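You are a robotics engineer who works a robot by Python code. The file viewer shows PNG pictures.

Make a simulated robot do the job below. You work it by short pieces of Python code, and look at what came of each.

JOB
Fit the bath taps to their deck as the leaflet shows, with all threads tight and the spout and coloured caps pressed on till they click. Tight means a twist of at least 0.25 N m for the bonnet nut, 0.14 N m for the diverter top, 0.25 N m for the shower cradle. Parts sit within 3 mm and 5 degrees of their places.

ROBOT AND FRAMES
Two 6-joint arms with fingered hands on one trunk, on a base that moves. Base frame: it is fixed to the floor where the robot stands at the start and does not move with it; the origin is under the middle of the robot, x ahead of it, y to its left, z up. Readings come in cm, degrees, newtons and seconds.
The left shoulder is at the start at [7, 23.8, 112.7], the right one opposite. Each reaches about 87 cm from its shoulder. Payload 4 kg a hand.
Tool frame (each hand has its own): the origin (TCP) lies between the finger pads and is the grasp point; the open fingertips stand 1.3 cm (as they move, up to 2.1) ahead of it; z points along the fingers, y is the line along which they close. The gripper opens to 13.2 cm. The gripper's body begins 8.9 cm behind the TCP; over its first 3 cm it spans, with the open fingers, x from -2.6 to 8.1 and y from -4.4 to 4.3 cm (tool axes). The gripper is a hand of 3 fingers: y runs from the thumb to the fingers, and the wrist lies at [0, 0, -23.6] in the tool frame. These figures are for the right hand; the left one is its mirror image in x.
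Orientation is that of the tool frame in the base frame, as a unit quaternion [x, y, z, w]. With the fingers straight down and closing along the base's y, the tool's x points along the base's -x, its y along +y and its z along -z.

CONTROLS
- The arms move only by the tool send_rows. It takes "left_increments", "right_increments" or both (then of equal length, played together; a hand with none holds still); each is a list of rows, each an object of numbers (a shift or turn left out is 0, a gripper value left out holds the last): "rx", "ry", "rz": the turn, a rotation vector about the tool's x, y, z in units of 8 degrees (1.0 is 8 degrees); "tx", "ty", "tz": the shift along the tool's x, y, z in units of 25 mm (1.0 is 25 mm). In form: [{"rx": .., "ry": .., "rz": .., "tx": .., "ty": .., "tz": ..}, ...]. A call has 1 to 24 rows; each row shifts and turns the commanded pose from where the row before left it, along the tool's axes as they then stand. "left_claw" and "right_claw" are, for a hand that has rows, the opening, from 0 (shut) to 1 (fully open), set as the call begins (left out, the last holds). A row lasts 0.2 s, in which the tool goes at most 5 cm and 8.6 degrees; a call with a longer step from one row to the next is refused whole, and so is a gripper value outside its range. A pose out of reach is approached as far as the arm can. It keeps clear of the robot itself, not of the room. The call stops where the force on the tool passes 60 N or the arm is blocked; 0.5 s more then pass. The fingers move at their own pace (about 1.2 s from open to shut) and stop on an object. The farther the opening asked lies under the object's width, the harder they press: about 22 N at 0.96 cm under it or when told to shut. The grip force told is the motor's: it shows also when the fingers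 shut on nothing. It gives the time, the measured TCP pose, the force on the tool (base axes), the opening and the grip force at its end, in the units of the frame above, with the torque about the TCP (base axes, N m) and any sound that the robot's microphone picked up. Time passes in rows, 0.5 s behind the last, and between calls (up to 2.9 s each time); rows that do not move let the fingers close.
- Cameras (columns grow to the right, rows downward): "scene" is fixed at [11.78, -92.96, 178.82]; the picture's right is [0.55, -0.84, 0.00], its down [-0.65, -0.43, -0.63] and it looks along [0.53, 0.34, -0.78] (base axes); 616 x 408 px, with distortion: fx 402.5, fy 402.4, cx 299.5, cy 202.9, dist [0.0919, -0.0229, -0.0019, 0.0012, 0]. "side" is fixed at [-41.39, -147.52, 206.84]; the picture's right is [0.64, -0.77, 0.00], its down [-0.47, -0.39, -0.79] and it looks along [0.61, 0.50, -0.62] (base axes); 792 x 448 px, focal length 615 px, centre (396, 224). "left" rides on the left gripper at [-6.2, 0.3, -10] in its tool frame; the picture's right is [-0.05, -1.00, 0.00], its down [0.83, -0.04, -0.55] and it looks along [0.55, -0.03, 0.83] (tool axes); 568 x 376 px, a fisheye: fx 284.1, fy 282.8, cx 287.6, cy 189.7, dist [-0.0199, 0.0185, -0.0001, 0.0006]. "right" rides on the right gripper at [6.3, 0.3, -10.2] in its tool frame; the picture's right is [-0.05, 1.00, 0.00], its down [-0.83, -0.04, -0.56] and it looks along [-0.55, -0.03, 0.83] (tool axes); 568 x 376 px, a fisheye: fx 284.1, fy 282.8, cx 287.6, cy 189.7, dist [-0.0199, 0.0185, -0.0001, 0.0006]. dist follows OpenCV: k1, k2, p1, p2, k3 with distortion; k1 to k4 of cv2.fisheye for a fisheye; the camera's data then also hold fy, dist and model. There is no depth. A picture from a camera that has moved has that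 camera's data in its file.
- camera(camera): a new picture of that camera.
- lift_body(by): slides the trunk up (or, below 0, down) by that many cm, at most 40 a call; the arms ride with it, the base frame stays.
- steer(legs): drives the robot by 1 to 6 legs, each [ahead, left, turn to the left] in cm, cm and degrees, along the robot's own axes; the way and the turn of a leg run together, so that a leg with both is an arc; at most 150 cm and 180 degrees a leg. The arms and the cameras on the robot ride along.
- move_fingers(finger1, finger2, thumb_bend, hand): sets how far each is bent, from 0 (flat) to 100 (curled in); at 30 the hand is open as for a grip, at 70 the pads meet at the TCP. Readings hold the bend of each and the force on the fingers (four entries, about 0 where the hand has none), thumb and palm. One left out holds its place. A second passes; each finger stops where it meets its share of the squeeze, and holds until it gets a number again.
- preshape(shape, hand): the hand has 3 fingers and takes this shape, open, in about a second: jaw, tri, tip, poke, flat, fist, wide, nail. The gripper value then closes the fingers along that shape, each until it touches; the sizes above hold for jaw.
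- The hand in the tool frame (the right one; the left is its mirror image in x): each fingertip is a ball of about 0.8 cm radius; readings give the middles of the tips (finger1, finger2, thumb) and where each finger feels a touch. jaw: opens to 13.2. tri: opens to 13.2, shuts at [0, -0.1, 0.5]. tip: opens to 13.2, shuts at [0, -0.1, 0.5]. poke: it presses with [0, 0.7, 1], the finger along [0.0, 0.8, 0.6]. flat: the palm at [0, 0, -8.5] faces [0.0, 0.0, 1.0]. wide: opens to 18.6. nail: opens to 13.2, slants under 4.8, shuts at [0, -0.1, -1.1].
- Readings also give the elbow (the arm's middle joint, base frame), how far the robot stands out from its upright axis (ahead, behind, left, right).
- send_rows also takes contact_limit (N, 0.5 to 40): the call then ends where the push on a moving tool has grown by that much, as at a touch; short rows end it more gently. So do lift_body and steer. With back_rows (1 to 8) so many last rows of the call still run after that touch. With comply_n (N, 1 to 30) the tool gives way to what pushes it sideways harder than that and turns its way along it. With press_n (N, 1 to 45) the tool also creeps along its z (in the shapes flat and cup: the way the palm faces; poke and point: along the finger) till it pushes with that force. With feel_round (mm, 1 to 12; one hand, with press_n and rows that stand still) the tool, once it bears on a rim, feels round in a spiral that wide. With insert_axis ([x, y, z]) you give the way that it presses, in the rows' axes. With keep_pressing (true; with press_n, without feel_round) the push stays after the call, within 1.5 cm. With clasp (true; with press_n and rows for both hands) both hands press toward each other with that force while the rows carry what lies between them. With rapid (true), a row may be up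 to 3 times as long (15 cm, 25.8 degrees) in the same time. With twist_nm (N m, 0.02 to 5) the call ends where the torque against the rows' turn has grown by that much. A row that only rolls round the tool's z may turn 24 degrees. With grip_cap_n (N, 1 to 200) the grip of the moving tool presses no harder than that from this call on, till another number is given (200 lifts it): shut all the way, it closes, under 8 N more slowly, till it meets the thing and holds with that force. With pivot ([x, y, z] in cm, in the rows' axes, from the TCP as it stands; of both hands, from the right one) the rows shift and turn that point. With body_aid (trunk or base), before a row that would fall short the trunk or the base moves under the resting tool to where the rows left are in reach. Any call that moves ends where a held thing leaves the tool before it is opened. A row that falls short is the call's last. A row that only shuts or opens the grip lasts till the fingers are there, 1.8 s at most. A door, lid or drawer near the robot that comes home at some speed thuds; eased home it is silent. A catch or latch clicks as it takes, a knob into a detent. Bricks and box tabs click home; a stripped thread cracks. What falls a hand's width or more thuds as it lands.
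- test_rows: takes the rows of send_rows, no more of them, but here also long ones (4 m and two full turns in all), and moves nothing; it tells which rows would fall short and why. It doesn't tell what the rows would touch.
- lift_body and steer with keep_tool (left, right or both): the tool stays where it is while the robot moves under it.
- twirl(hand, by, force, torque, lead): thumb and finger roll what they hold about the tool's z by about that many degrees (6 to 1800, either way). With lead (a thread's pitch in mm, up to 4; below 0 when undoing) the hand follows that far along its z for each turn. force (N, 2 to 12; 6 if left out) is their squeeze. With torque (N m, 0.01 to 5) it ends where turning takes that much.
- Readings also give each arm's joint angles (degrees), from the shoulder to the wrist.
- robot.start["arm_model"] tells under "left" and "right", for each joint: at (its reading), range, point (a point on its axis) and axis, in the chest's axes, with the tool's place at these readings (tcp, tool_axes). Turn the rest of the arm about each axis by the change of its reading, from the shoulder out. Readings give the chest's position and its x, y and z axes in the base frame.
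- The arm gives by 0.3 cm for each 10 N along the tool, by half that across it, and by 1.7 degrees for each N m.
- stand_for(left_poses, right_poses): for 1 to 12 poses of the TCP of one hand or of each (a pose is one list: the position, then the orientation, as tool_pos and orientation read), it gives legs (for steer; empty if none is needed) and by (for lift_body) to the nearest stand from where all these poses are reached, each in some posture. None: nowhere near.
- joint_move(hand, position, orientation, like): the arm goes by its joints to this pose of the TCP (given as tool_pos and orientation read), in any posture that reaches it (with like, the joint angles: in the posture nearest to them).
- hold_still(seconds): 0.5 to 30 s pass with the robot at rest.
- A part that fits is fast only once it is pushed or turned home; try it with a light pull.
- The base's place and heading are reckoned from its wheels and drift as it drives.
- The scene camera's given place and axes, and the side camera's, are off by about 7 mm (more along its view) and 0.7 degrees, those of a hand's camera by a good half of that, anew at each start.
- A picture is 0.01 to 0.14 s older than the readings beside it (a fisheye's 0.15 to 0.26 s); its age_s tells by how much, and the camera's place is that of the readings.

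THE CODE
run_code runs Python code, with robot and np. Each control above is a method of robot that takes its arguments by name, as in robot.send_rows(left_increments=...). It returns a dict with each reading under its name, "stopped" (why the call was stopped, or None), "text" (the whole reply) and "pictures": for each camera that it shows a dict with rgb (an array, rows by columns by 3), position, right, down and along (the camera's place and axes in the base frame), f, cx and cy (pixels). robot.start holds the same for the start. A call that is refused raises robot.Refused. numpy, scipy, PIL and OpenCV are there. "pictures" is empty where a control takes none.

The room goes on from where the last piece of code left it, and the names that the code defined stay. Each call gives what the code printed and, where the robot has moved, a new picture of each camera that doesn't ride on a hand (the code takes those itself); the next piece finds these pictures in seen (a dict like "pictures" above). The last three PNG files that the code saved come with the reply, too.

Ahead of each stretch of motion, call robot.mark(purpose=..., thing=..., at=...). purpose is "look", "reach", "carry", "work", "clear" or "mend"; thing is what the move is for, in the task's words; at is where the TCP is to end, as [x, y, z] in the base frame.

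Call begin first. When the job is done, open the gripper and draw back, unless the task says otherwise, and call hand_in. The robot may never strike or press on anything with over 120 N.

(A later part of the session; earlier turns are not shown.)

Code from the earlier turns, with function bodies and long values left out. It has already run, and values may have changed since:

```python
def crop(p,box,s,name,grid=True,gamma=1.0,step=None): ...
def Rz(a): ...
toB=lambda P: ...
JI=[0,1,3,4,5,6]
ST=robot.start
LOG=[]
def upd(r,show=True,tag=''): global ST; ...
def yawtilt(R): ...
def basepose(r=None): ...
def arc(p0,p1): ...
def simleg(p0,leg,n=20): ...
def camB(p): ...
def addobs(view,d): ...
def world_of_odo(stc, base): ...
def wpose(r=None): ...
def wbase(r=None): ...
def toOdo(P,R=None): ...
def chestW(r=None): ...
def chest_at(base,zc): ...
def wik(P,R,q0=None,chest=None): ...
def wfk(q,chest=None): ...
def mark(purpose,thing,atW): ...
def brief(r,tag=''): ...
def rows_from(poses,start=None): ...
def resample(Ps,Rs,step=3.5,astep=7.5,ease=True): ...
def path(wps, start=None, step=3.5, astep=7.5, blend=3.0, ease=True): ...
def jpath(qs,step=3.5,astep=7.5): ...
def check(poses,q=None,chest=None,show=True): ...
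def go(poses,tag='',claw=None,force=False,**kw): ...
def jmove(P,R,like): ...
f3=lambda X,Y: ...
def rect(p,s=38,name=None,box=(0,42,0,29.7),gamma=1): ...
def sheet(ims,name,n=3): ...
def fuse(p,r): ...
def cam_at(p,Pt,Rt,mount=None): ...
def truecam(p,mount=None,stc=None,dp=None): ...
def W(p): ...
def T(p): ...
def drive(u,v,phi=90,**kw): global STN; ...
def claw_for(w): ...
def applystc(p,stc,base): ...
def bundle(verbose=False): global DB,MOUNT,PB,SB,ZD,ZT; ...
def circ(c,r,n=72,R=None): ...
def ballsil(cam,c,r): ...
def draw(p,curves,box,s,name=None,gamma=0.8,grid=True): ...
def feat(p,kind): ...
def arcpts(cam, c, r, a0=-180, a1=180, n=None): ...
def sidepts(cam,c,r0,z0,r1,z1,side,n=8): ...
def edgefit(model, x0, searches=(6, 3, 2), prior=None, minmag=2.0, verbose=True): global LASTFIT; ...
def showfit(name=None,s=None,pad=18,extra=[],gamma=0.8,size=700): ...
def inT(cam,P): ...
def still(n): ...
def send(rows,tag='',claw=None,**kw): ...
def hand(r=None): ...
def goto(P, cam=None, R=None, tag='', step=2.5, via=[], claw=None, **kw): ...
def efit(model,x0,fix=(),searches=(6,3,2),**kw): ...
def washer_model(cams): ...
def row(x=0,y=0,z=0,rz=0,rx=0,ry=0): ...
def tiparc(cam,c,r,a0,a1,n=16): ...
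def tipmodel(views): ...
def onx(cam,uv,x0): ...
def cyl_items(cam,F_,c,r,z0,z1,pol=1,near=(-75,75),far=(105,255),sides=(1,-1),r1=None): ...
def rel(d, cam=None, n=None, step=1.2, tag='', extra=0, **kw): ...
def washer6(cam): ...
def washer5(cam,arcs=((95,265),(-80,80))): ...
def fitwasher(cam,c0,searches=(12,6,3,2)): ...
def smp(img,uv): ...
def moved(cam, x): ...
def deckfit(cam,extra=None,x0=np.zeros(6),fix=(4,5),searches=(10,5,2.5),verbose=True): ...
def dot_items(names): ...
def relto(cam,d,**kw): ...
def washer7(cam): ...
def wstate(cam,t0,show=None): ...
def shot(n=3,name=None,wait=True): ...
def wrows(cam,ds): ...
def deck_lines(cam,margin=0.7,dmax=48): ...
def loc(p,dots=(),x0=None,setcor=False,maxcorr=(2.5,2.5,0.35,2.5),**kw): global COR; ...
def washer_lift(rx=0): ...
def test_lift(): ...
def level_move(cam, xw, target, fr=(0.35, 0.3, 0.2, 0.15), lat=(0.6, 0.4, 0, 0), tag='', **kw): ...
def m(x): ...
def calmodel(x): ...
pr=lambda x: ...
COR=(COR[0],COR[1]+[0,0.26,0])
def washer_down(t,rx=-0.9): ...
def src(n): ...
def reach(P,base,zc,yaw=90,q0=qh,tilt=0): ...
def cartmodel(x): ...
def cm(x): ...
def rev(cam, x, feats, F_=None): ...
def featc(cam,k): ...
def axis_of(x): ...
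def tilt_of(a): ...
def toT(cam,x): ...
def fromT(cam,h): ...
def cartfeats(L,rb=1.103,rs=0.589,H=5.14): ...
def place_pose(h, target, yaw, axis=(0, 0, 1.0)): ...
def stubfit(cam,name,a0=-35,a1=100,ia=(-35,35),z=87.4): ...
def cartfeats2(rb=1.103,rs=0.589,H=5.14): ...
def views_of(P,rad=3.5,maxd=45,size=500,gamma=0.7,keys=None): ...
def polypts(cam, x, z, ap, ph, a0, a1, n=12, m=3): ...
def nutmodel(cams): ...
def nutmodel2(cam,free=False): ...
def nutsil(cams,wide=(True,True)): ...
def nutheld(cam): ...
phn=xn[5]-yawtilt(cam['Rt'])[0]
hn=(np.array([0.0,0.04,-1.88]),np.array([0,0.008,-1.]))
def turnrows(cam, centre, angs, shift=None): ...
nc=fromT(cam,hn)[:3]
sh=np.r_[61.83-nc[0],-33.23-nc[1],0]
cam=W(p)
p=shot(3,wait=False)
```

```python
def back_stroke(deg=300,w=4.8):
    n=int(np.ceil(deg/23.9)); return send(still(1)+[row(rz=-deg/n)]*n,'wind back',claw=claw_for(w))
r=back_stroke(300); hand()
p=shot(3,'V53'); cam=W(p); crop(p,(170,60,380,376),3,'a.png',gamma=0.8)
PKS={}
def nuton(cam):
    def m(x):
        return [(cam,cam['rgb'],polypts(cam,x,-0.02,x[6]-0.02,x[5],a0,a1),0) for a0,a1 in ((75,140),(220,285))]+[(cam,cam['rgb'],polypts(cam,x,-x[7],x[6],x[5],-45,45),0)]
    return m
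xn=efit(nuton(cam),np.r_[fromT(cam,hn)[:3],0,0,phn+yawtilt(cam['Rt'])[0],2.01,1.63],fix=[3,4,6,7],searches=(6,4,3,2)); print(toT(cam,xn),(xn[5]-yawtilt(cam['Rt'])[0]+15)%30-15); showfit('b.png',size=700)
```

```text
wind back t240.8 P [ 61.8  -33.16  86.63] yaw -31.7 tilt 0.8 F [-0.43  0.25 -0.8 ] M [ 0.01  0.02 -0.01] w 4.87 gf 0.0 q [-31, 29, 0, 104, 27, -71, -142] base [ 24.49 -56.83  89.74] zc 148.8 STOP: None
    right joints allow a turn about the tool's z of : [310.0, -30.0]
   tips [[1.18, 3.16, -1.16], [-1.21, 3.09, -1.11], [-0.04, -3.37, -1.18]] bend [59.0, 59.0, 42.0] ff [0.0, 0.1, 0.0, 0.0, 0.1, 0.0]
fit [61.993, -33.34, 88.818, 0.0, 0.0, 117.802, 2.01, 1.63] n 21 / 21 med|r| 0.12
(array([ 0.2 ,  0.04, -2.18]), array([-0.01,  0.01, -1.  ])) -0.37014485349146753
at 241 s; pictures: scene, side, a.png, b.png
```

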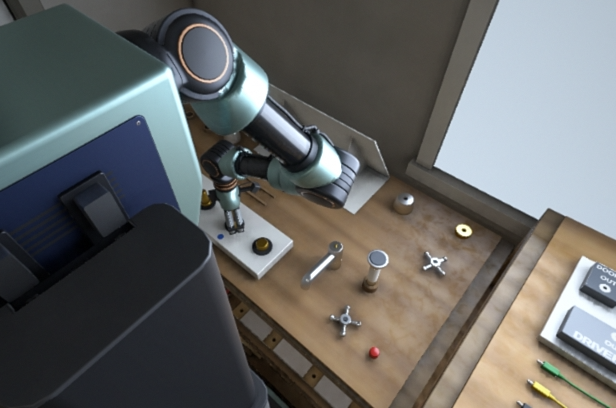

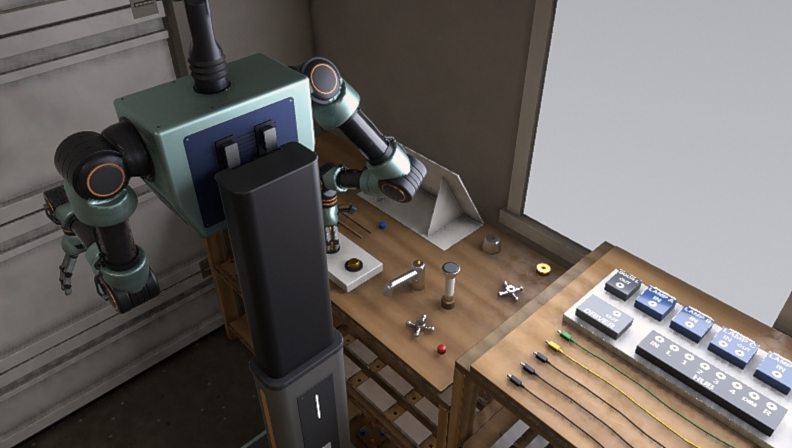

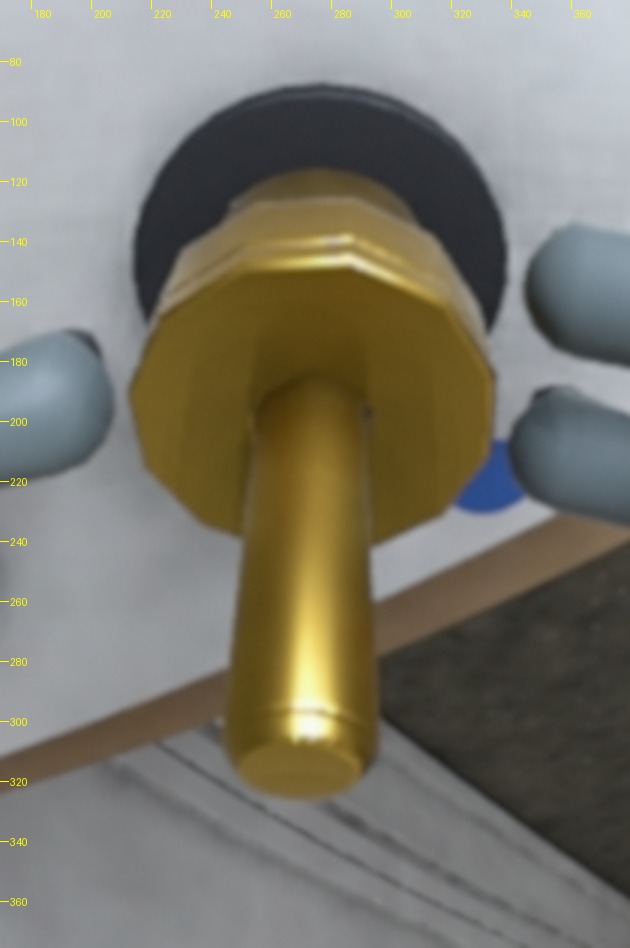

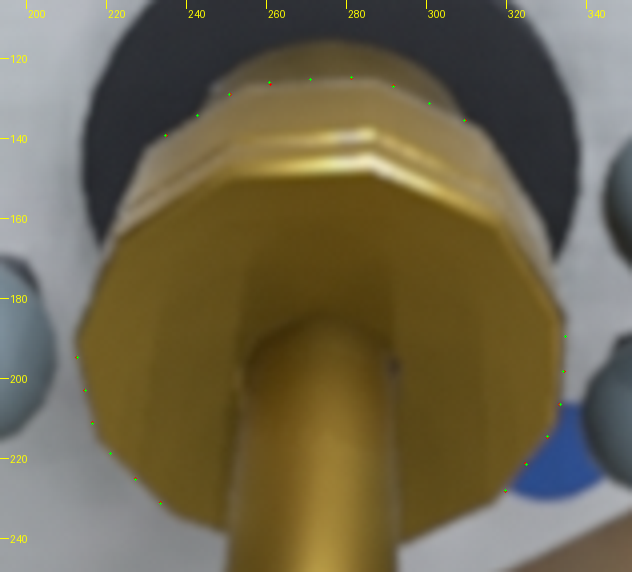

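```python
r=send(still(1),'pinch',claw=0); hand()
r=send([row(rz=10)]+[row(rz=15)]*19+[row(rz=5)],'screw',press_n=3,twist_nm=0.15); hand()
p=shot(3,wait=False); crop(p,(170,60,380,376),3,'a.png',gamma=0.8)
```

```text
pinch t242.8 P [ 61.77 -33.18  86.61] yaw -31.8 tilt 1.0 F [-1.19  0.65 -0.3 ] M [-0.05  0.05 -0.04] w 3.35 gf 15.1 q [-31, 29, 0, 104, 27, -71, -142] base [ 24.49 -56.83  89.74] zc 148.8 STOP: None
    left_mean force : [0.05, -0.2, -0.04]
    right_mean force : [-0.35, 0.08, 0.28]
    right_touch : [[0.72, 1.84, -0.66], [-0.73, 1.85, -0.55], [0.0, -1.99, -1.2]]
    right joints allow a turn about the tool's z of : [310.0, -30.0]
   tips [[1.19, 2.38, -1.16], [-1.19, 2.42, -1.05], [-0.02, -2.69, -1.25]] bend [65.0, 65.0, 46.0] ff [5.8, 7.6, 0.0, 0.1, 12.8, 0.1]
screw t247.5 P [ 61.86 -33.24  86.48] yaw 27.9 tilt 0.5 F [-1.4   0.73  3.2 ] M [-0.14 -0.09  0.02] w 3.27 gf 21.8 q [-31, 29, 0, 103, 26, -71, 158] base [ 24.49 -56.83  89.74] zc 148.8 STOP: None
    right_touch : [[0.71, 1.95, -0.55], [-0.74, 1.88, -0.52], [-0.01, -2.05, -1.12]]
    right joints allow a turn about the tool's z of : [10.0, -330.0]
   tips [[1.19, 2.38, -1.16], [-1.19, 2.42, -1.05], [-0.06, -2.55, -1.25]] bend [65.0, 65.0, 47.0] ff [10.4, 11.0, 0.0, 0.1, 21.0, 0.0]
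at 248 s; pictures: scene, side, a.png
```

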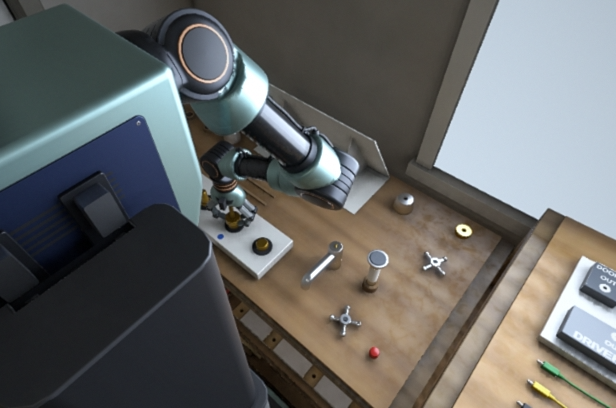

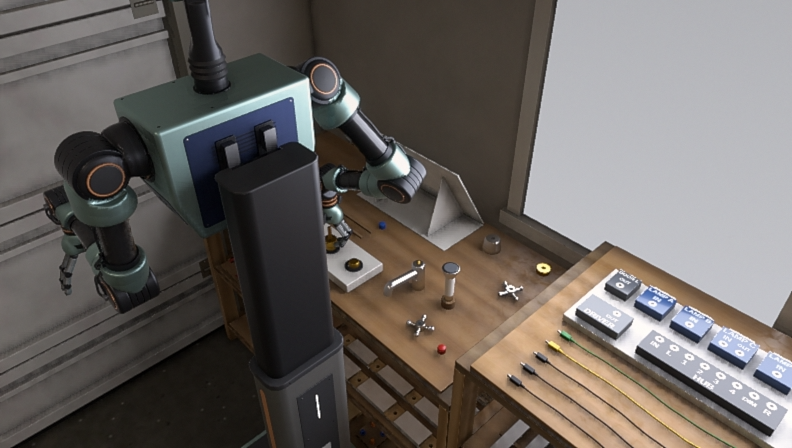

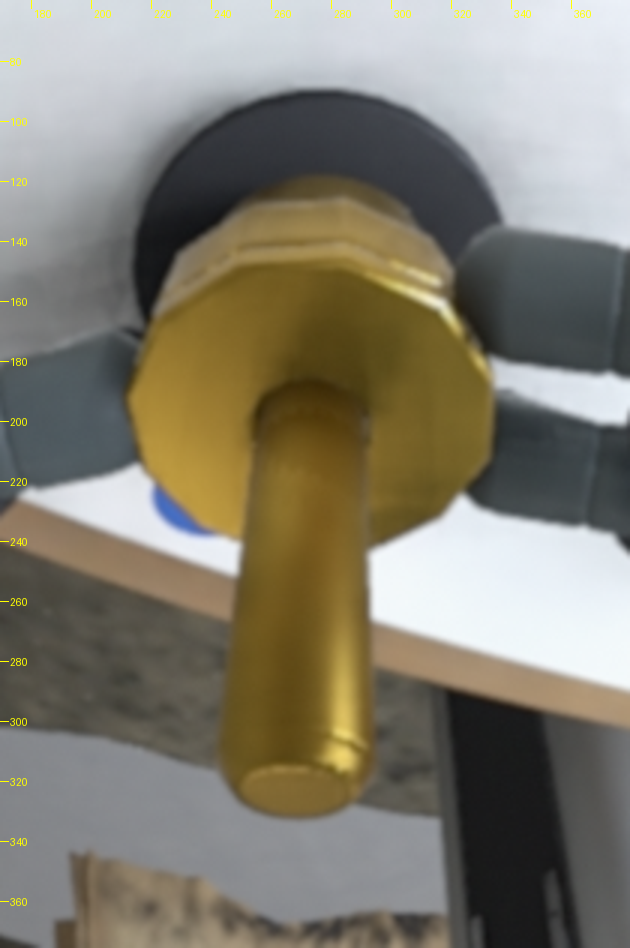

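```python
r=back_stroke(300)
r=send(still(1),'pinch',claw=0); hand()
r=send([row(rz=10)]+[row(rz=14)]*20+[row(rz=10)],'screw',press_n=3,twist_nm=0.15); hand()
p=shot(3,wait=False); crop(p,(170,60,380,376),3,'a.png',gamma=0.8)
```

```text
wind back t251.4 P [ 61.89 -33.24  86.5 ] yaw -31.6 tilt 0.7 F [-0.89 -0.92  0.9 ] M [ 0.02  0.01 -0.03] w 4.85 gf 0.0 q [-31, 29, 0, 103, 27, -71, -142] base [ 24.49 -56.83  89.74] zc 148.8 STOP: None
    right joints allow a turn about the tool's z of : [310.0, -30.0]
pinch t252.7 P [ 61.83 -33.24  86.46] yaw -31.8 tilt 0.8 F [-0.94 -0.52 -0.2 ] M [-0.09  0.07  0.01] w 3.33 gf 22.1 q [-31, 29, 0, 103, 27, -71, -142] base [ 24.49 -56.83  89.74] zc 148.8 STOP: None
    left_mean force : [-0.1, 0.24, 0.19]
    right_mean force : [-0.22, -0.18, 0.12]
    right_touch : [[0.75, 1.95, -0.59], [-0.68, 1.84, -0.64], [0.0, -2.06, -1.09]]
    right joints allow a turn about the tool's z of : [310.0, -30.0]
   tips [[1.23, 2.44, -1.06], [-1.27, 2.35, -1.1], [-0.11, -2.77, -1.18]] bend [65.0, 65.0, 47.0] ff [9.6, 9.6, 0.1, 0.1, 18.2, 0.0]
screw t257.5 P [ 61.69 -33.27  86.35] yaw 28.1 tilt 0.3 F [-0.03  1.    2.7 ] M [-0.08 -0.05  0.02] w 3.23 gf 22.1 q [-31, 28, 0, 103, 26, -71, 158] base [ 24.49 -56.83  89.74] zc 148.8 STOP: None
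    right_touch : [[0.7, 1.91, -0.52], [-0.69, 1.84, -0.56], [0.04, -2.08, -1.09]]
    right joints allow a turn about the tool's z of : [10.0, -330.0]
   tips [[1.23, 2.44, -1.06], [-1.27, 2.35, -1.1], [0.01, -2.59, -1.19]] bend [65.0, 65.0, 47.0] ff [11.8, 10.7, 0.0, 0.0, 21.2, 0.0]
at 258 s; pictures: scene, side, a.png
```

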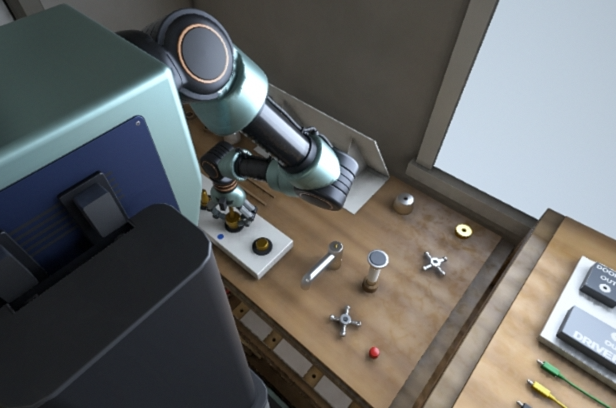

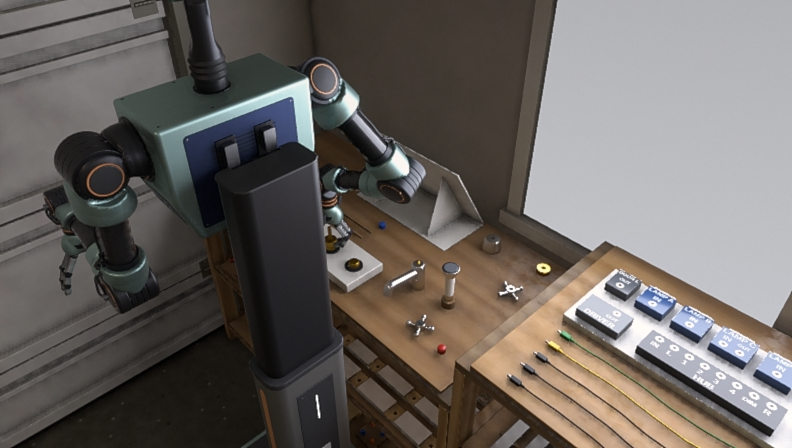

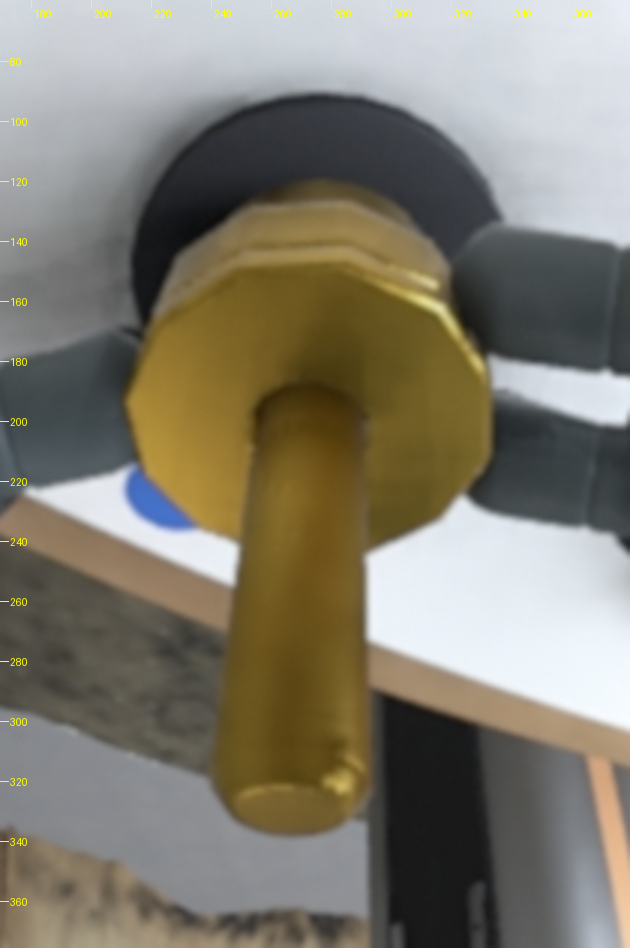

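```python
r=back_stroke(300)
r=send(still(1),'pinch',claw=0); hand()
r=send([row(rz=8)]+[row(rz=12)]*23,'screw',press_n=3,twist_nm=0.15); hand()
p=shot(3,wait=False); crop(p,(170,60,380,376),3,'a.png',gamma=0.8); print(r['text'][-700:])
```

```text
wind back t261.5 P [ 61.78 -33.14  86.3 ] yaw -32.0 tilt 0.4 F [-0.05  0.4   0.1 ] M [ 0.03  0.02 -0.02] w 4.86 gf 0.1 q [-31, 28, 0, 103, 26, -71, -142] base [ 24.49 -56.83  89.74] zc 148.8 STOP: None
    right joints allow a turn about the tool's z of : [310.0, -30.0]
pinch t262.8 P [ 61.8  -33.16  86.26] yaw -32.0 tilt 0.6 F [-0.15 -0.42  0.4 ] M [-0.02  0.04  0.04] w 3.38 gf 21.6 q [-31, 28, 0, 103, 26, -71, -142] base [ 24.49 -56.83  89.74] zc 148.8 STOP: None
    left_mean force : [-0.16, 0.23, 0.21]
    right_mean force : [-0.13, -0.37, 0.23]
    right_touch : [[0.58, 1.86, -0.59], [-0.73, 1.91, -0.65], [-0.03, -1.98, -1.04]]
    right joints allow a turn about the tool's z of : [310.0, -30.0]
   tips [[1.21, 2.4, -1.1], [-1.17, 2.39, -1.04], [0.05, -2.59, -1.31]] bend [65.0, 65.0, 47.0] ff [9.7, 9.4, 0.0, 0.1, 18.4, 0.1]
screw t267.3 P [ 61.77 -33.37  86.09] yaw 111.2 tilt 0.8 F [ 0.97 -1.29 -0.1 ] M [-0.02  0.08 -0.2 ] w 3.29 gf 21.9 q [-31, 28, 0, 102, 26, -70, 75] base [ 24.49 -56.83  89.74] zc 148.8 STOP: stopped in row 20 (right hand): the torque grew by the amount asked; the commanded pose is now the measured one
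    right_touch : [[0.96, 1.89, -1.17], [-0.91, 1.89, -1.08], [-0.05, -1.99, -1.22]]
    right joints allow a turn about the tool's z of : [90.0, -240.0]
    stopped in row 20 (right hand) : the torque grew by the amount asked; the commanded pose is now the measured one
   tips [[1.19, 2.31, -1.26], [-1.16, 2.3, -1.24], [0.05, -2.59, -1.31]] bend [66.0, 66.0, 47.0] ff [10.0, 12.9, 0.0, 0.0, 19.1, 0.0]
.1, 0.0]
right_fingertips: [[1.19, 2.31, -1.26], [-1.16, 2.3, -1.24], [0.05, -2.59, -1.31]]
right_touch: [[0.96, 1.89, -1.17], [-0.91, 1.89, -1.08], [-0.05, -1.99, -1.22]]
right_joint angles: [-30.8, 28.2, 0.0, 102.4, 26.3, -70.5, 74.7]
right_elbow: [55.38, -70.23, 123.08]
right joints allow a turn about the tool's z of: [90.0, -240.0]
trunk travel left (down, up): [-93.4, 0.6]
robot x, y, heading: [17.22, -60.4, 83.3]
stands out: [51.9, 26.6, 32.0, 45.7]
chest position: [17.65, -60.35, 148.84]
chest axes: [[0.1155, 0.9933, -0.001], [-0.9933, 0.1155, 0.0008], [0.0009, 0.0008, 1.0]]
stopped in row 20 (right hand): the torque grew by the amount asked; the commanded pose is now the measured one
at 267 s; pictures: scene, side, a.png
```

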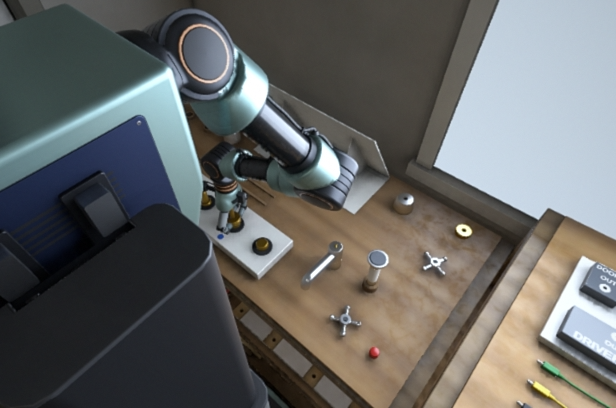

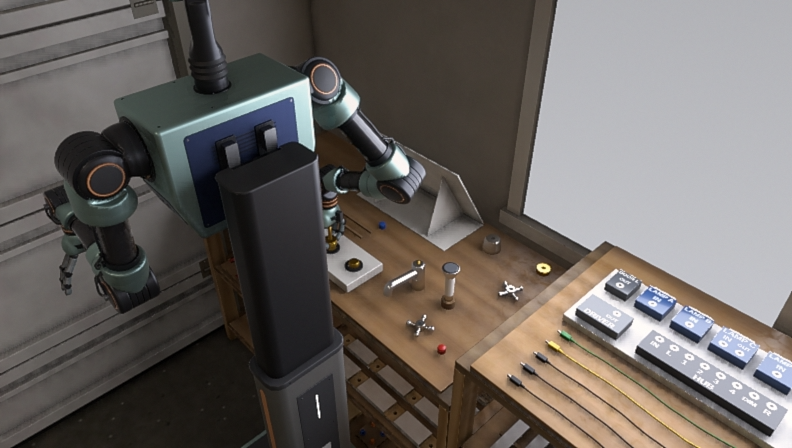

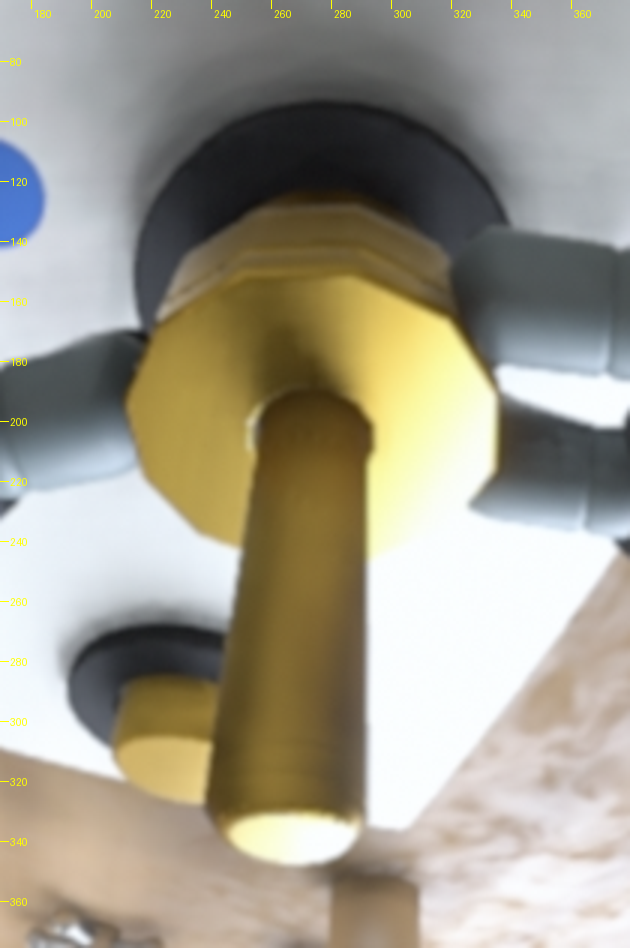

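```python
def mz(r=None): return toB((r or ST)['right_moment'])[2]
def tighten(goal,step=1.5,nmax=12):
    hist=[]
    for i in range(nmax):
        r=upd(robot.send_rows(right_increments=[row(rz=step/2),row(rz=step/2)]),show=False)
        hist.append((round(yawtilt(wpose()[1])[0],1),round(float(mz()),2)))
        snd=[k for k in r if 'sound' in k or 'hear' in k or 'micro' in k]
        if snd: print({k:r[k] for k in snd})
        if mz()>=goal or r['stopped']: break
    print(hist); brief(r); hand(); return r
r=tighten(0.33,1.5,6)
```

```text
[(np.float64(109.8), -0.05), (np.float64(108.9), 0.03), (np.float64(107.4), 0.1), (np.float64(105.9), 0.22), (np.float64(104.7), 0.29), (np.float64(103.5), 0.31)]
 t271.2 P [ 61.75 -33.34  86.14] yaw 103.5 tilt 0.6 F [ 2.43 -0.09  2.7 ] M [-0.01 -0.05  0.31] w 3.15 gf 22.2 q [-31, 28, 0, 103, 26, -70, 82] base [ 24.49 -56.83  89.74] zc 148.8 STOP: None
    right_touch : [[0.88, 1.86, -1.1], [-0.86, 1.84, -1.08], [0.02, -1.98, -1.09]]
    right joints allow a turn about the tool's z of : [80.0, -250.0]
   tips [[1.19, 2.27, -1.07], [-1.21, 2.27, -1.11], [0.0, -2.67, -1.24]] bend [66.0, 66.0, 47.0] ff [12.5, 9.7, 0.0, 0.0, 18.9, 0.0]
at 271 s; pictures: scene, side
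```

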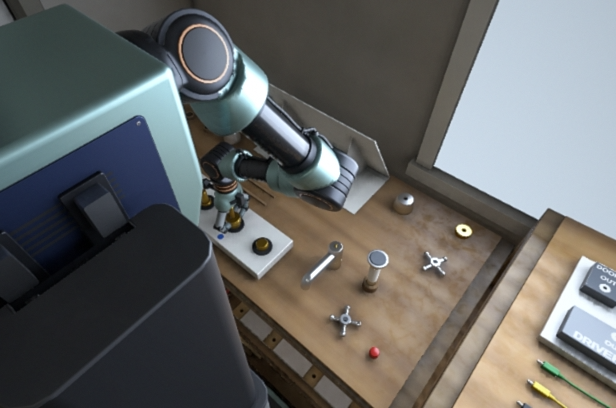

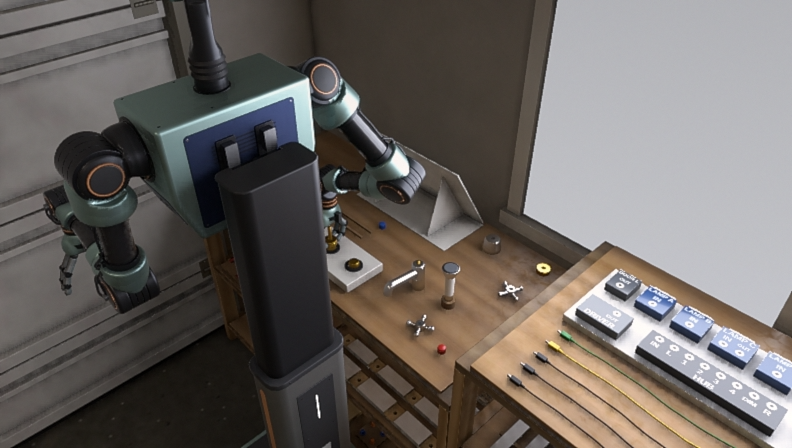

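```python
def nutphase(p,name=None):
    global PKS
    cam=W(p); PKS={}
    xn=efit(nuton(cam),np.r_[fromT(cam,(np.array([0.05,0.03,-2.1]),hn[1]))[:3],0,0,yawtilt(cam['Rt'])[0],2.01,1.63],fix=[3,4,6,7],searches=(6,4,3,2),verbose=False)
    print('nut phase world %.1f, in hand %.1f'%(xn[5]%30,(xn[5]-yawtilt(cam['Rt'])[0]+15)%30-15),xn[:3]); 
    if name: showfit(name,size=700)
nutphase(p)
p1=shot(3,wait=False); nutphase(p1,'a.png')
r=tighten(0.39,2.0,3)
p2=shot(3,wait=False); nutphase(p2,'b.png')
```

```text
nut phase world 21.2, in hand 0.1 [ 61.83 -33.19  88.45]
nut phase world 17.0, in hand 3.5 [ 61.83 -33.11  88.44]
[(np.float64(101.1), 0.42)]
 t271.9 P [ 61.75 -33.32  86.14] yaw 101.1 tilt 0.5 F [ 2.11 -0.74  2.3 ] M [ 0.03 -0.06  0.42] w 3.14 gf 22.4 q [-31, 28, 0, 103, 26, -70, 85] base [ 24.49 -56.83  89.74] zc 148.8 STOP: None
    right_touch : [[0.9, 1.89, -1.07], [-0.93, 1.92, -1.1], [0.11, -2.04, -1.05]]
    right joints allow a turn about the tool's z of : [80.0, -250.0]
   tips [[1.19, 2.27, -1.07], [-1.12, 2.48, -1.1], [0.0, -2.67, -1.24]] bend [66.0, 66.0, 47.0] ff [12.7, 9.7, 0.0, 0.0, 19.5, 0.0]
nut phase world 16.5, in hand 5.3 [ 61.82 -33.16  88.46]
at 272 s; pictures: scene, side, a.png, b.png
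```

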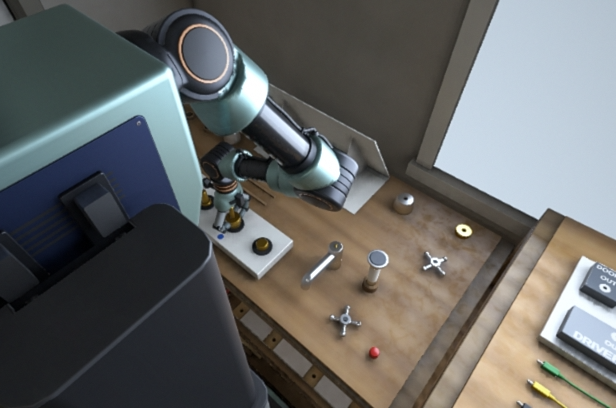

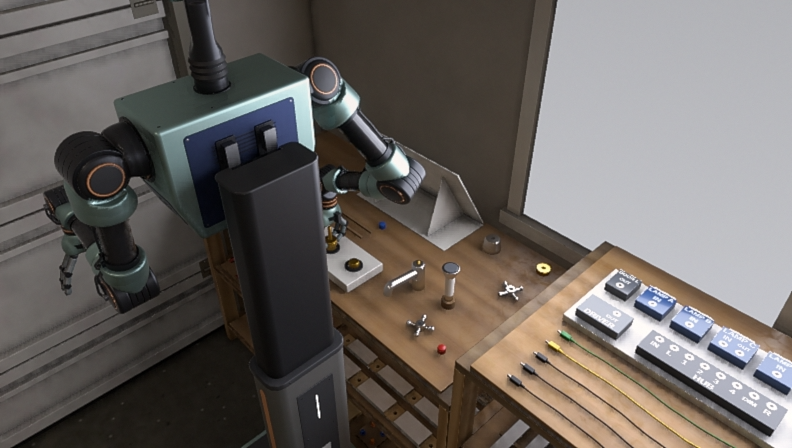

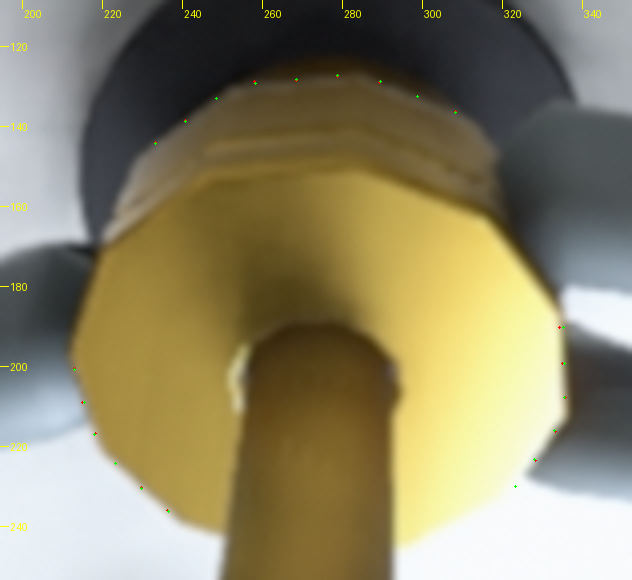

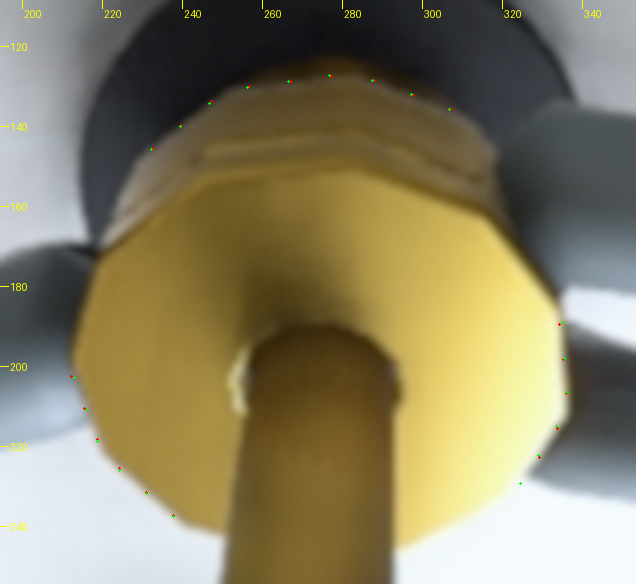

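```python
qf=[-20,75,0,45,90,-70,20]
res=[]
for phi,u in ((90,25),(85,24),(80,22.5)):
  for v in (-96,-93):
    for zc in (124,127,130,133):
      out=[]
      for z in (81.3,85.3):
        e,q=reach([103.9,-82.5,z],[u,v,phi],zc,yaw=180,q0=qf); out.append((round(float(e),1),q[JI].round().astype(int).tolist()))
      print(phi,v,zc,out)
```

```text
90 -96 124 [(9.8, [-53, 87, 45, 140, -53, -65]), (6.9, [-66, 93, 44, 153, -55, -68])]
90 -96 127 [(10.6, [-59, 86, 46, 142, -50, -67]), (6.7, [-66, 93, 45, 157, -51, -71])]
90 -96 130 [(0.0, [-48, 78, 45, 123, -51, -62]), (6.9, [-66, 93, 46, 163, -47, -74])]
90 -96 133 [(0.0, [-28, 68, 36, 103, -58, -63]), (0.0, [-59, 83, 47, 136, -48, -65])]
90 -93 124 [(11.4, [-58, 84, 39, 144, -59, -73]), (11.7, [-52, 86, 38, 143, -63, -71])]
90 -93 127 [(13.2, [-60, 84, 44, 144, -52, -71]), (11.2, [-57, 85, 38, 144, -61, -73])]
90 -93 130 [(0.0, [-61, 81, 46, 139, -47, -70]), (4.1, [-66, 90, 45, 164, -49, -78])]
90 -93 133 [(0.0, [-37, 70, 38, 113, -54, -66]), (10.1, [-66, 90, 47, 164, -45, -81])]
85 -96 124 [(1.5, [-48, 87, 49, 125, -55, -58]), (4.5, [-57, 95, 50, 135, -55, -58])]
85 -96 127 [(0.0, [-38, 80, 48, 112, -57, -57]), (2.3, [-40, 84, 47, 115, -61, -56])]
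85 -96 130 [(0.0, [-19, 71, 40, 93, -63, -59]), (0.0, [-52, 87, 49, 128, -52, -60])]
85 -96 133 [(0.0, [-5, 64, 29, 81, -65, -65]), (0.0, [-24, 73, 43, 98, -62, -58])]
85 -93 124 [(2.6, [-50, 85, 47, 126, -56, -62]), (5.1, [-64, 95, 46, 144, -55, -66])]
85 -93 127 [(0.1, [-65, 90, 49, 144, -48, -69]), (4.9, [-52, 88, 46, 133, -55, -65])]
85 -93 130 [(0.0, [-32, 74, 43, 105, -58, -61]), (2.8, [-57, 87, 48, 135, -51, -66])]
85 -93 133 [(0.0, [-15, 66, 33, 91, -62, -66]), (0.0, [-38, 77, 45, 112, -56, -61])]
80 -96 124 [(0.0, [-9, 74, 45, 85, -72, -55]), (0.1, [-36, 90, 51, 115, -63, -55])]
80 -96 127 [(0.0, [1, 67, 38, 75, -73, -59]), (0.0, [-12, 76, 47, 89, -72, -54])]
80 -96 130 [(0.0, [11, 62, 28, 66, -72, -65]), (0.0, [-2, 69, 41, 78, -73, -58])]
80 -96 133 [(1.0, [31, 57, 6, 52, -66, -77]), (0.0, [7, 64, 32, 69, -72, -63])]
80 -93 124 [(0.0, [-27, 80, 48, 102, -64, -57]), (2.1, [-29, 85, 50, 106, -66, -55])]
80 -93 127 [(0.0, [-12, 72, 42, 87, -69, -60]), (0.0, [-38, 86, 50, 114, -60, -58])]
80 -93 130 [(0.0, [0, 65, 33, 76, -70, -65]), (0.0, [-16, 74, 44, 91, -68, -58])]
80 -93 133 [(0.1, [22, 59, 11, 60, -66, -77]), (0.0, [-4, 67, 36, 79, -69, -63])]
at 272 s; pictures: none, as the robot has not moved
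```

```python
sheet(views_of([103.9,-82.5,82.3],rad=14,maxd=75,size=600)[:6],'a.png')
```

```text
[('V8', 33), ('V7', 35), ('V9', 42), ('V6', 56), ('V4', 62), ('V17', 62), ('V3', 62), ('V5', 65), ('V47', 71), ('V46', 71), ('V45', 71), ('V20', 71)]
at 272 s; pictures: a.png
```

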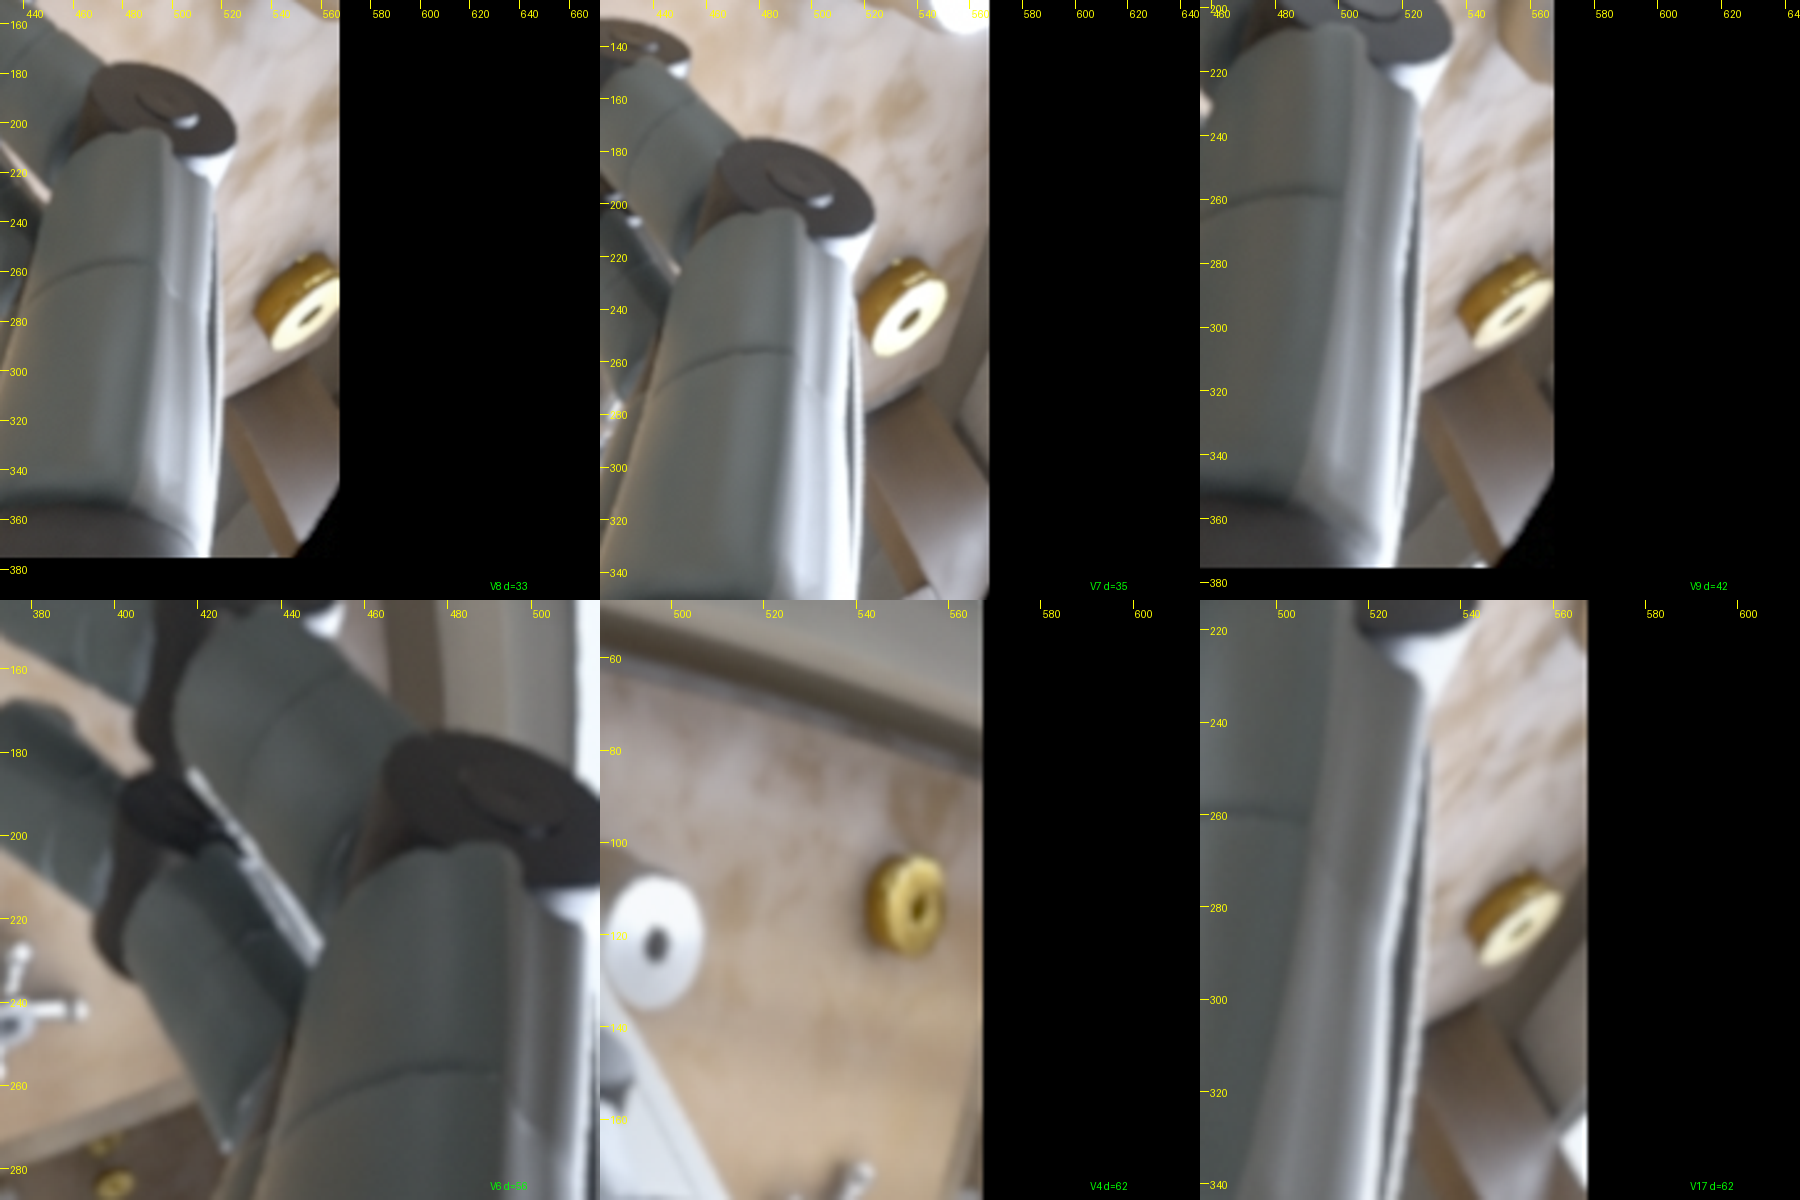

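```python
mark('clear','bonnet nut',[63,-32,97])
r=send(still(1),'open',claw=claw_for(4.8)); hand()
p=shot(3,'V54',wait=False); crop(p,(170,60,380,376),3,'a.png',gamma=0.8)
P0,R0=wpose()
ps=path([(P0+[0,0,7.2],R0),([64,-30.5,97.5],110,0)],step=3,blend=2); check(ps)
r=go(ps,'up')
mark('reach','bonnet nut',[103.9,-82.5,81.3])
r=drive(24.8,-95.5,90)
ps=path([([72,-66.5,98.7],130,0),([86,-67.5,98.7],155,0),([97,-76,98.2],172,0),([103.7,-82.4,97.0],180,0)],step=3.5,blend=4); e,Q=check(ps)
print([(p_[0].round(0).tolist(),int(q[0]),int(q[1]),int(q[3])) for p_,q in zip(ps,Q)])
```

```text
open t273.0 P [ 61.73 -33.33  86.06] yaw 100.4 tilt 0.6 F [ 0.25  0.43 -0.8 ] M [-0.01 -0.01  0.02] w 4.89 gf 0.1 q [-31, 28, 0, 102, 26, -70, 85] base [ 24.49 -56.83  89.74] zc 148.8 STOP: None
    left_mean force : [-0.25, -0.18, 0.04]
    right_mean force : [0.62, -0.16, 1.18]
    right joints allow a turn about the tool's z of : [80.0, -250.0]
   tips [[1.23, 3.1, -1.06], [-1.19, 3.2, -1.1], [0.02, -3.34, -1.17]] bend [59.0, 59.0, 42.0] ff [0.0, 0.1, 0.0, 0.0, 0.1, 0.0]
check n 6 err 0.00 qmin [-36.  30. 105.  27. -76.  87.] qmax [-32.  53. 119.  43. -71.  96.] qend [-35.  53. 119.  43. -75.  94.] elbow zmin 124
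up t274.7 P [ 64.15 -30.42  97.58] yaw 109.9 tilt 0.2 F [ 0.08 -0.6   0.  ] M [ 0.   -0.02 -0.01] w 4.86 gf 0.0 q [-35, 54, 0, 120, 44, -75, 94] base [ 24.49 -56.83  89.74] zc 148.8 STOP: None
    right joints allow a turn about the tool's z of : [70.0, -260.0]
drive t280.9 P [ 63.6  -51.2   97.62] yaw 110.3 tilt 0.2 F [0.59 0.88 0.1 ] M [-0.01 -0.    0.  ] w 4.86 gf 0.0 q [-35, 54, 0, 120, 43, -75, 94] base [ 24.96 -78.1   90.04] zc 148.8 STOP: stopped in leg 1: the robot was blocked (the scanner: something stands in the base's way); the commanded pose is now the measured one
    stops so far : 1
    stopped in leg 1 : the robot was blocked (the scanner: something stands in the base's way); the commanded pose is now the measured one
check n 17 err 33.84 qmin [-66.  60.  28.  45. -69. -91.] qmax [-40.  93. 125. 164. -21. 111.] qend [-52.  64.  28. 136. -53. -91.] elbow zmin 135
[([64.0, -53.0, 98.0], -40, 59, 120), ([66.0, -56.0, 98.0], -57, 83, 122), ([68.0, -59.0, 98.0], -58, 83, 124), ([69.0, -62.0, 98.0], -60, 88, 124), ([71.0, -64.0, 99.0], -66, 91, 123), ([74.0, -66.0, 99.0], -66, 91, 121), ([77.0, -67.0, 99.0], -66, 90, 115), ([80.0, -67.0, 99.0], -53, 71, 111), ([84.0, -67.0, 99.0], -56, 88, 115), ([87.0, -69.0, 99.0], -51, 73, 103), ([90.0, -70.0, 99.0], -58, 88, 74), ([92.0, -72.0, 98.0], -58, 85, 71), ([95.0, -75.0, 98.0], -66, 93, 61), ([98.0, -77.0, 98.0], -58, 82, 57), ([100.0, -79.0, 98.0], -57, 82, 53), ([102.0, -81.0, 97.0], -64, 68, 40), ([104.0, -82.0, 97.0], -52, 64, 28)]
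at 281 s; pictures: scene, side, a.png
```

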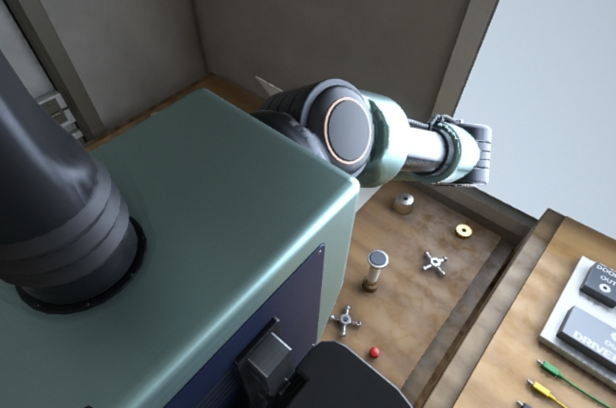

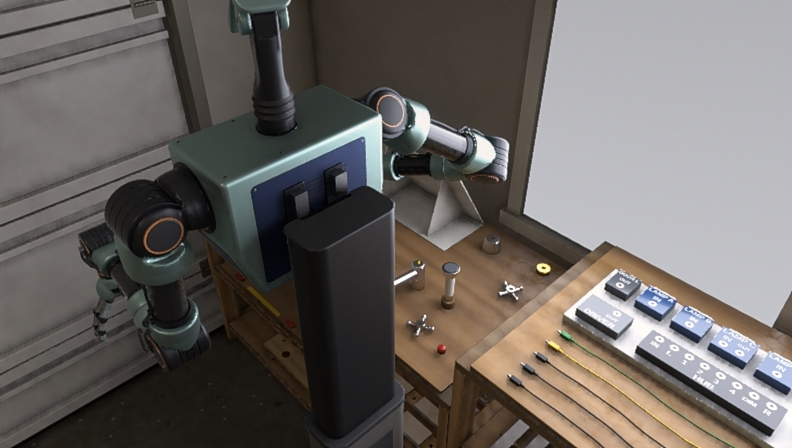

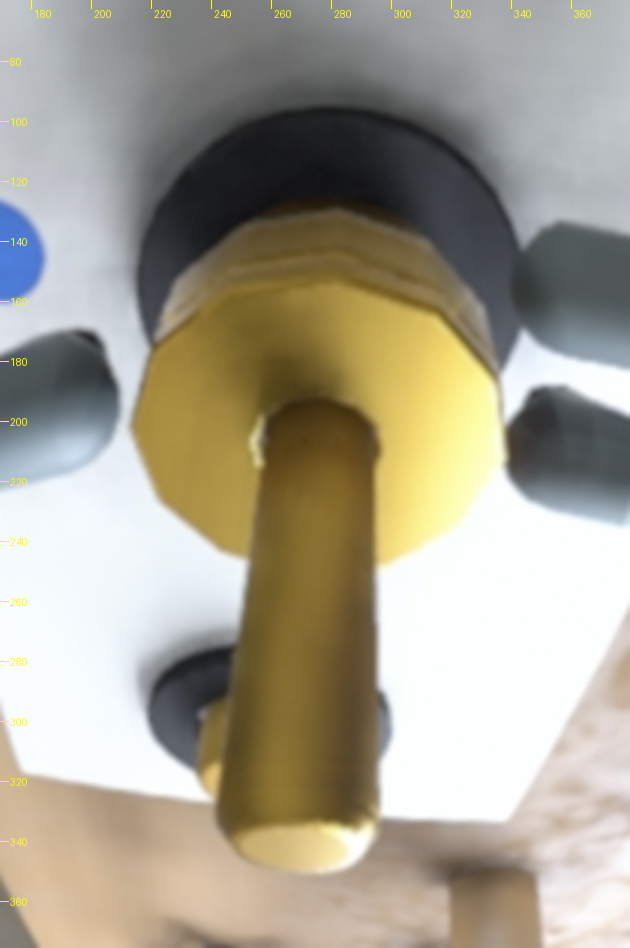

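```python
last=None
for r_ in LOG:
    b=np.round(basepose(r_),1)
    if last is None or np.abs(b-last).max()>0.8:
        print(round(r_['time']),'odo',b,'now-corrected',wbase(r_).round(1),r_['stands out'],r_['stopped']); last=b
print(COR[1],yawtilt(COR[0]))
print(ST['text'][:400])
s0=camB(robot.start['pictures']['side']); s1=camB(robot.start['pictures']['scene'])
crop(robot.start['pictures']['side'],(200,200,792,448),3,'a.png',gamma=0.6); crop(robot.start['pictures']['scene'],(0,130,616,408),3,'b.png',gamma=0.6)
```

```text
6 odo [ 22.9 -68.8  91.2] now-corrected [ 22.4 -67.8  90.3] [52.0, 24.6, 32.1, 62.3] None
30 odo [ 25.3 -94.5  90.4] now-corrected [ 24.4 -93.6  89.5] [51.9, 27.1, 32.0, 68.2] None
96 odo [ 24.  -70.7  91. ] now-corrected [ 23.6 -69.8  90.1] [52.1, 25.0, 32.0, 52.7] None
111 odo [ 24.1 -37.2  91. ] now-corrected [ 24.1 -36.3  90.1] [57.5, 26.9, 32.0, 47.8] None
135 odo [ 24.9 -24.1  91. ] now-corrected [ 25.2 -23.2  90.1] [52.0, 27.1, 32.0, 57.6] None
156 odo [ 25.3 -27.1  90.6] now-corrected [ 25.5 -26.3  89.7] [51.7, 26.0, 32.0, 84.6] None
200 odo [ 24.8 -57.7  90.6] now-corrected [ 24.5 -56.8  89.7] [52.0, 26.6, 32.0, 60.0] None
281 odo [ 25.5 -79.   90.9] now-corrected [ 25.  -78.1  90. ] [51.9, 26.2, 32.1, 57.5] stopped in leg 1: the robot was blocked (the scanner: something stands in the base's way); the commanded pose is now the measured one
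[0.61 1.26 0.  ] (np.float64(-0.8605831221604442), np.float64(180.0))
time: 280.9
left_tool_pos: [-3.74, -35.77, 99.04]
left_orientation: [-0.667, 0.745, 0.001, -0.001]
left_contact_force: [-1.0, 0.2, 0.6]
left_moment: [-0.01, -0.01, 0.0]
left_gripper_width: 13.17
left_finger_force: 0.0
left_shape: jaw
left_bend: [30.0, 30.0, 30.0]
left_finger forces: [0.1, 0.0, 0.1, 0.0, 0.0, 0.0]
left_fingertips: [[-1.21, 7.39, 0.47], [1.22, 7.43, 0.49], [-0.02, -7.43, 0.38]]
left
at 281 s; pictures: a.png, b.png
```

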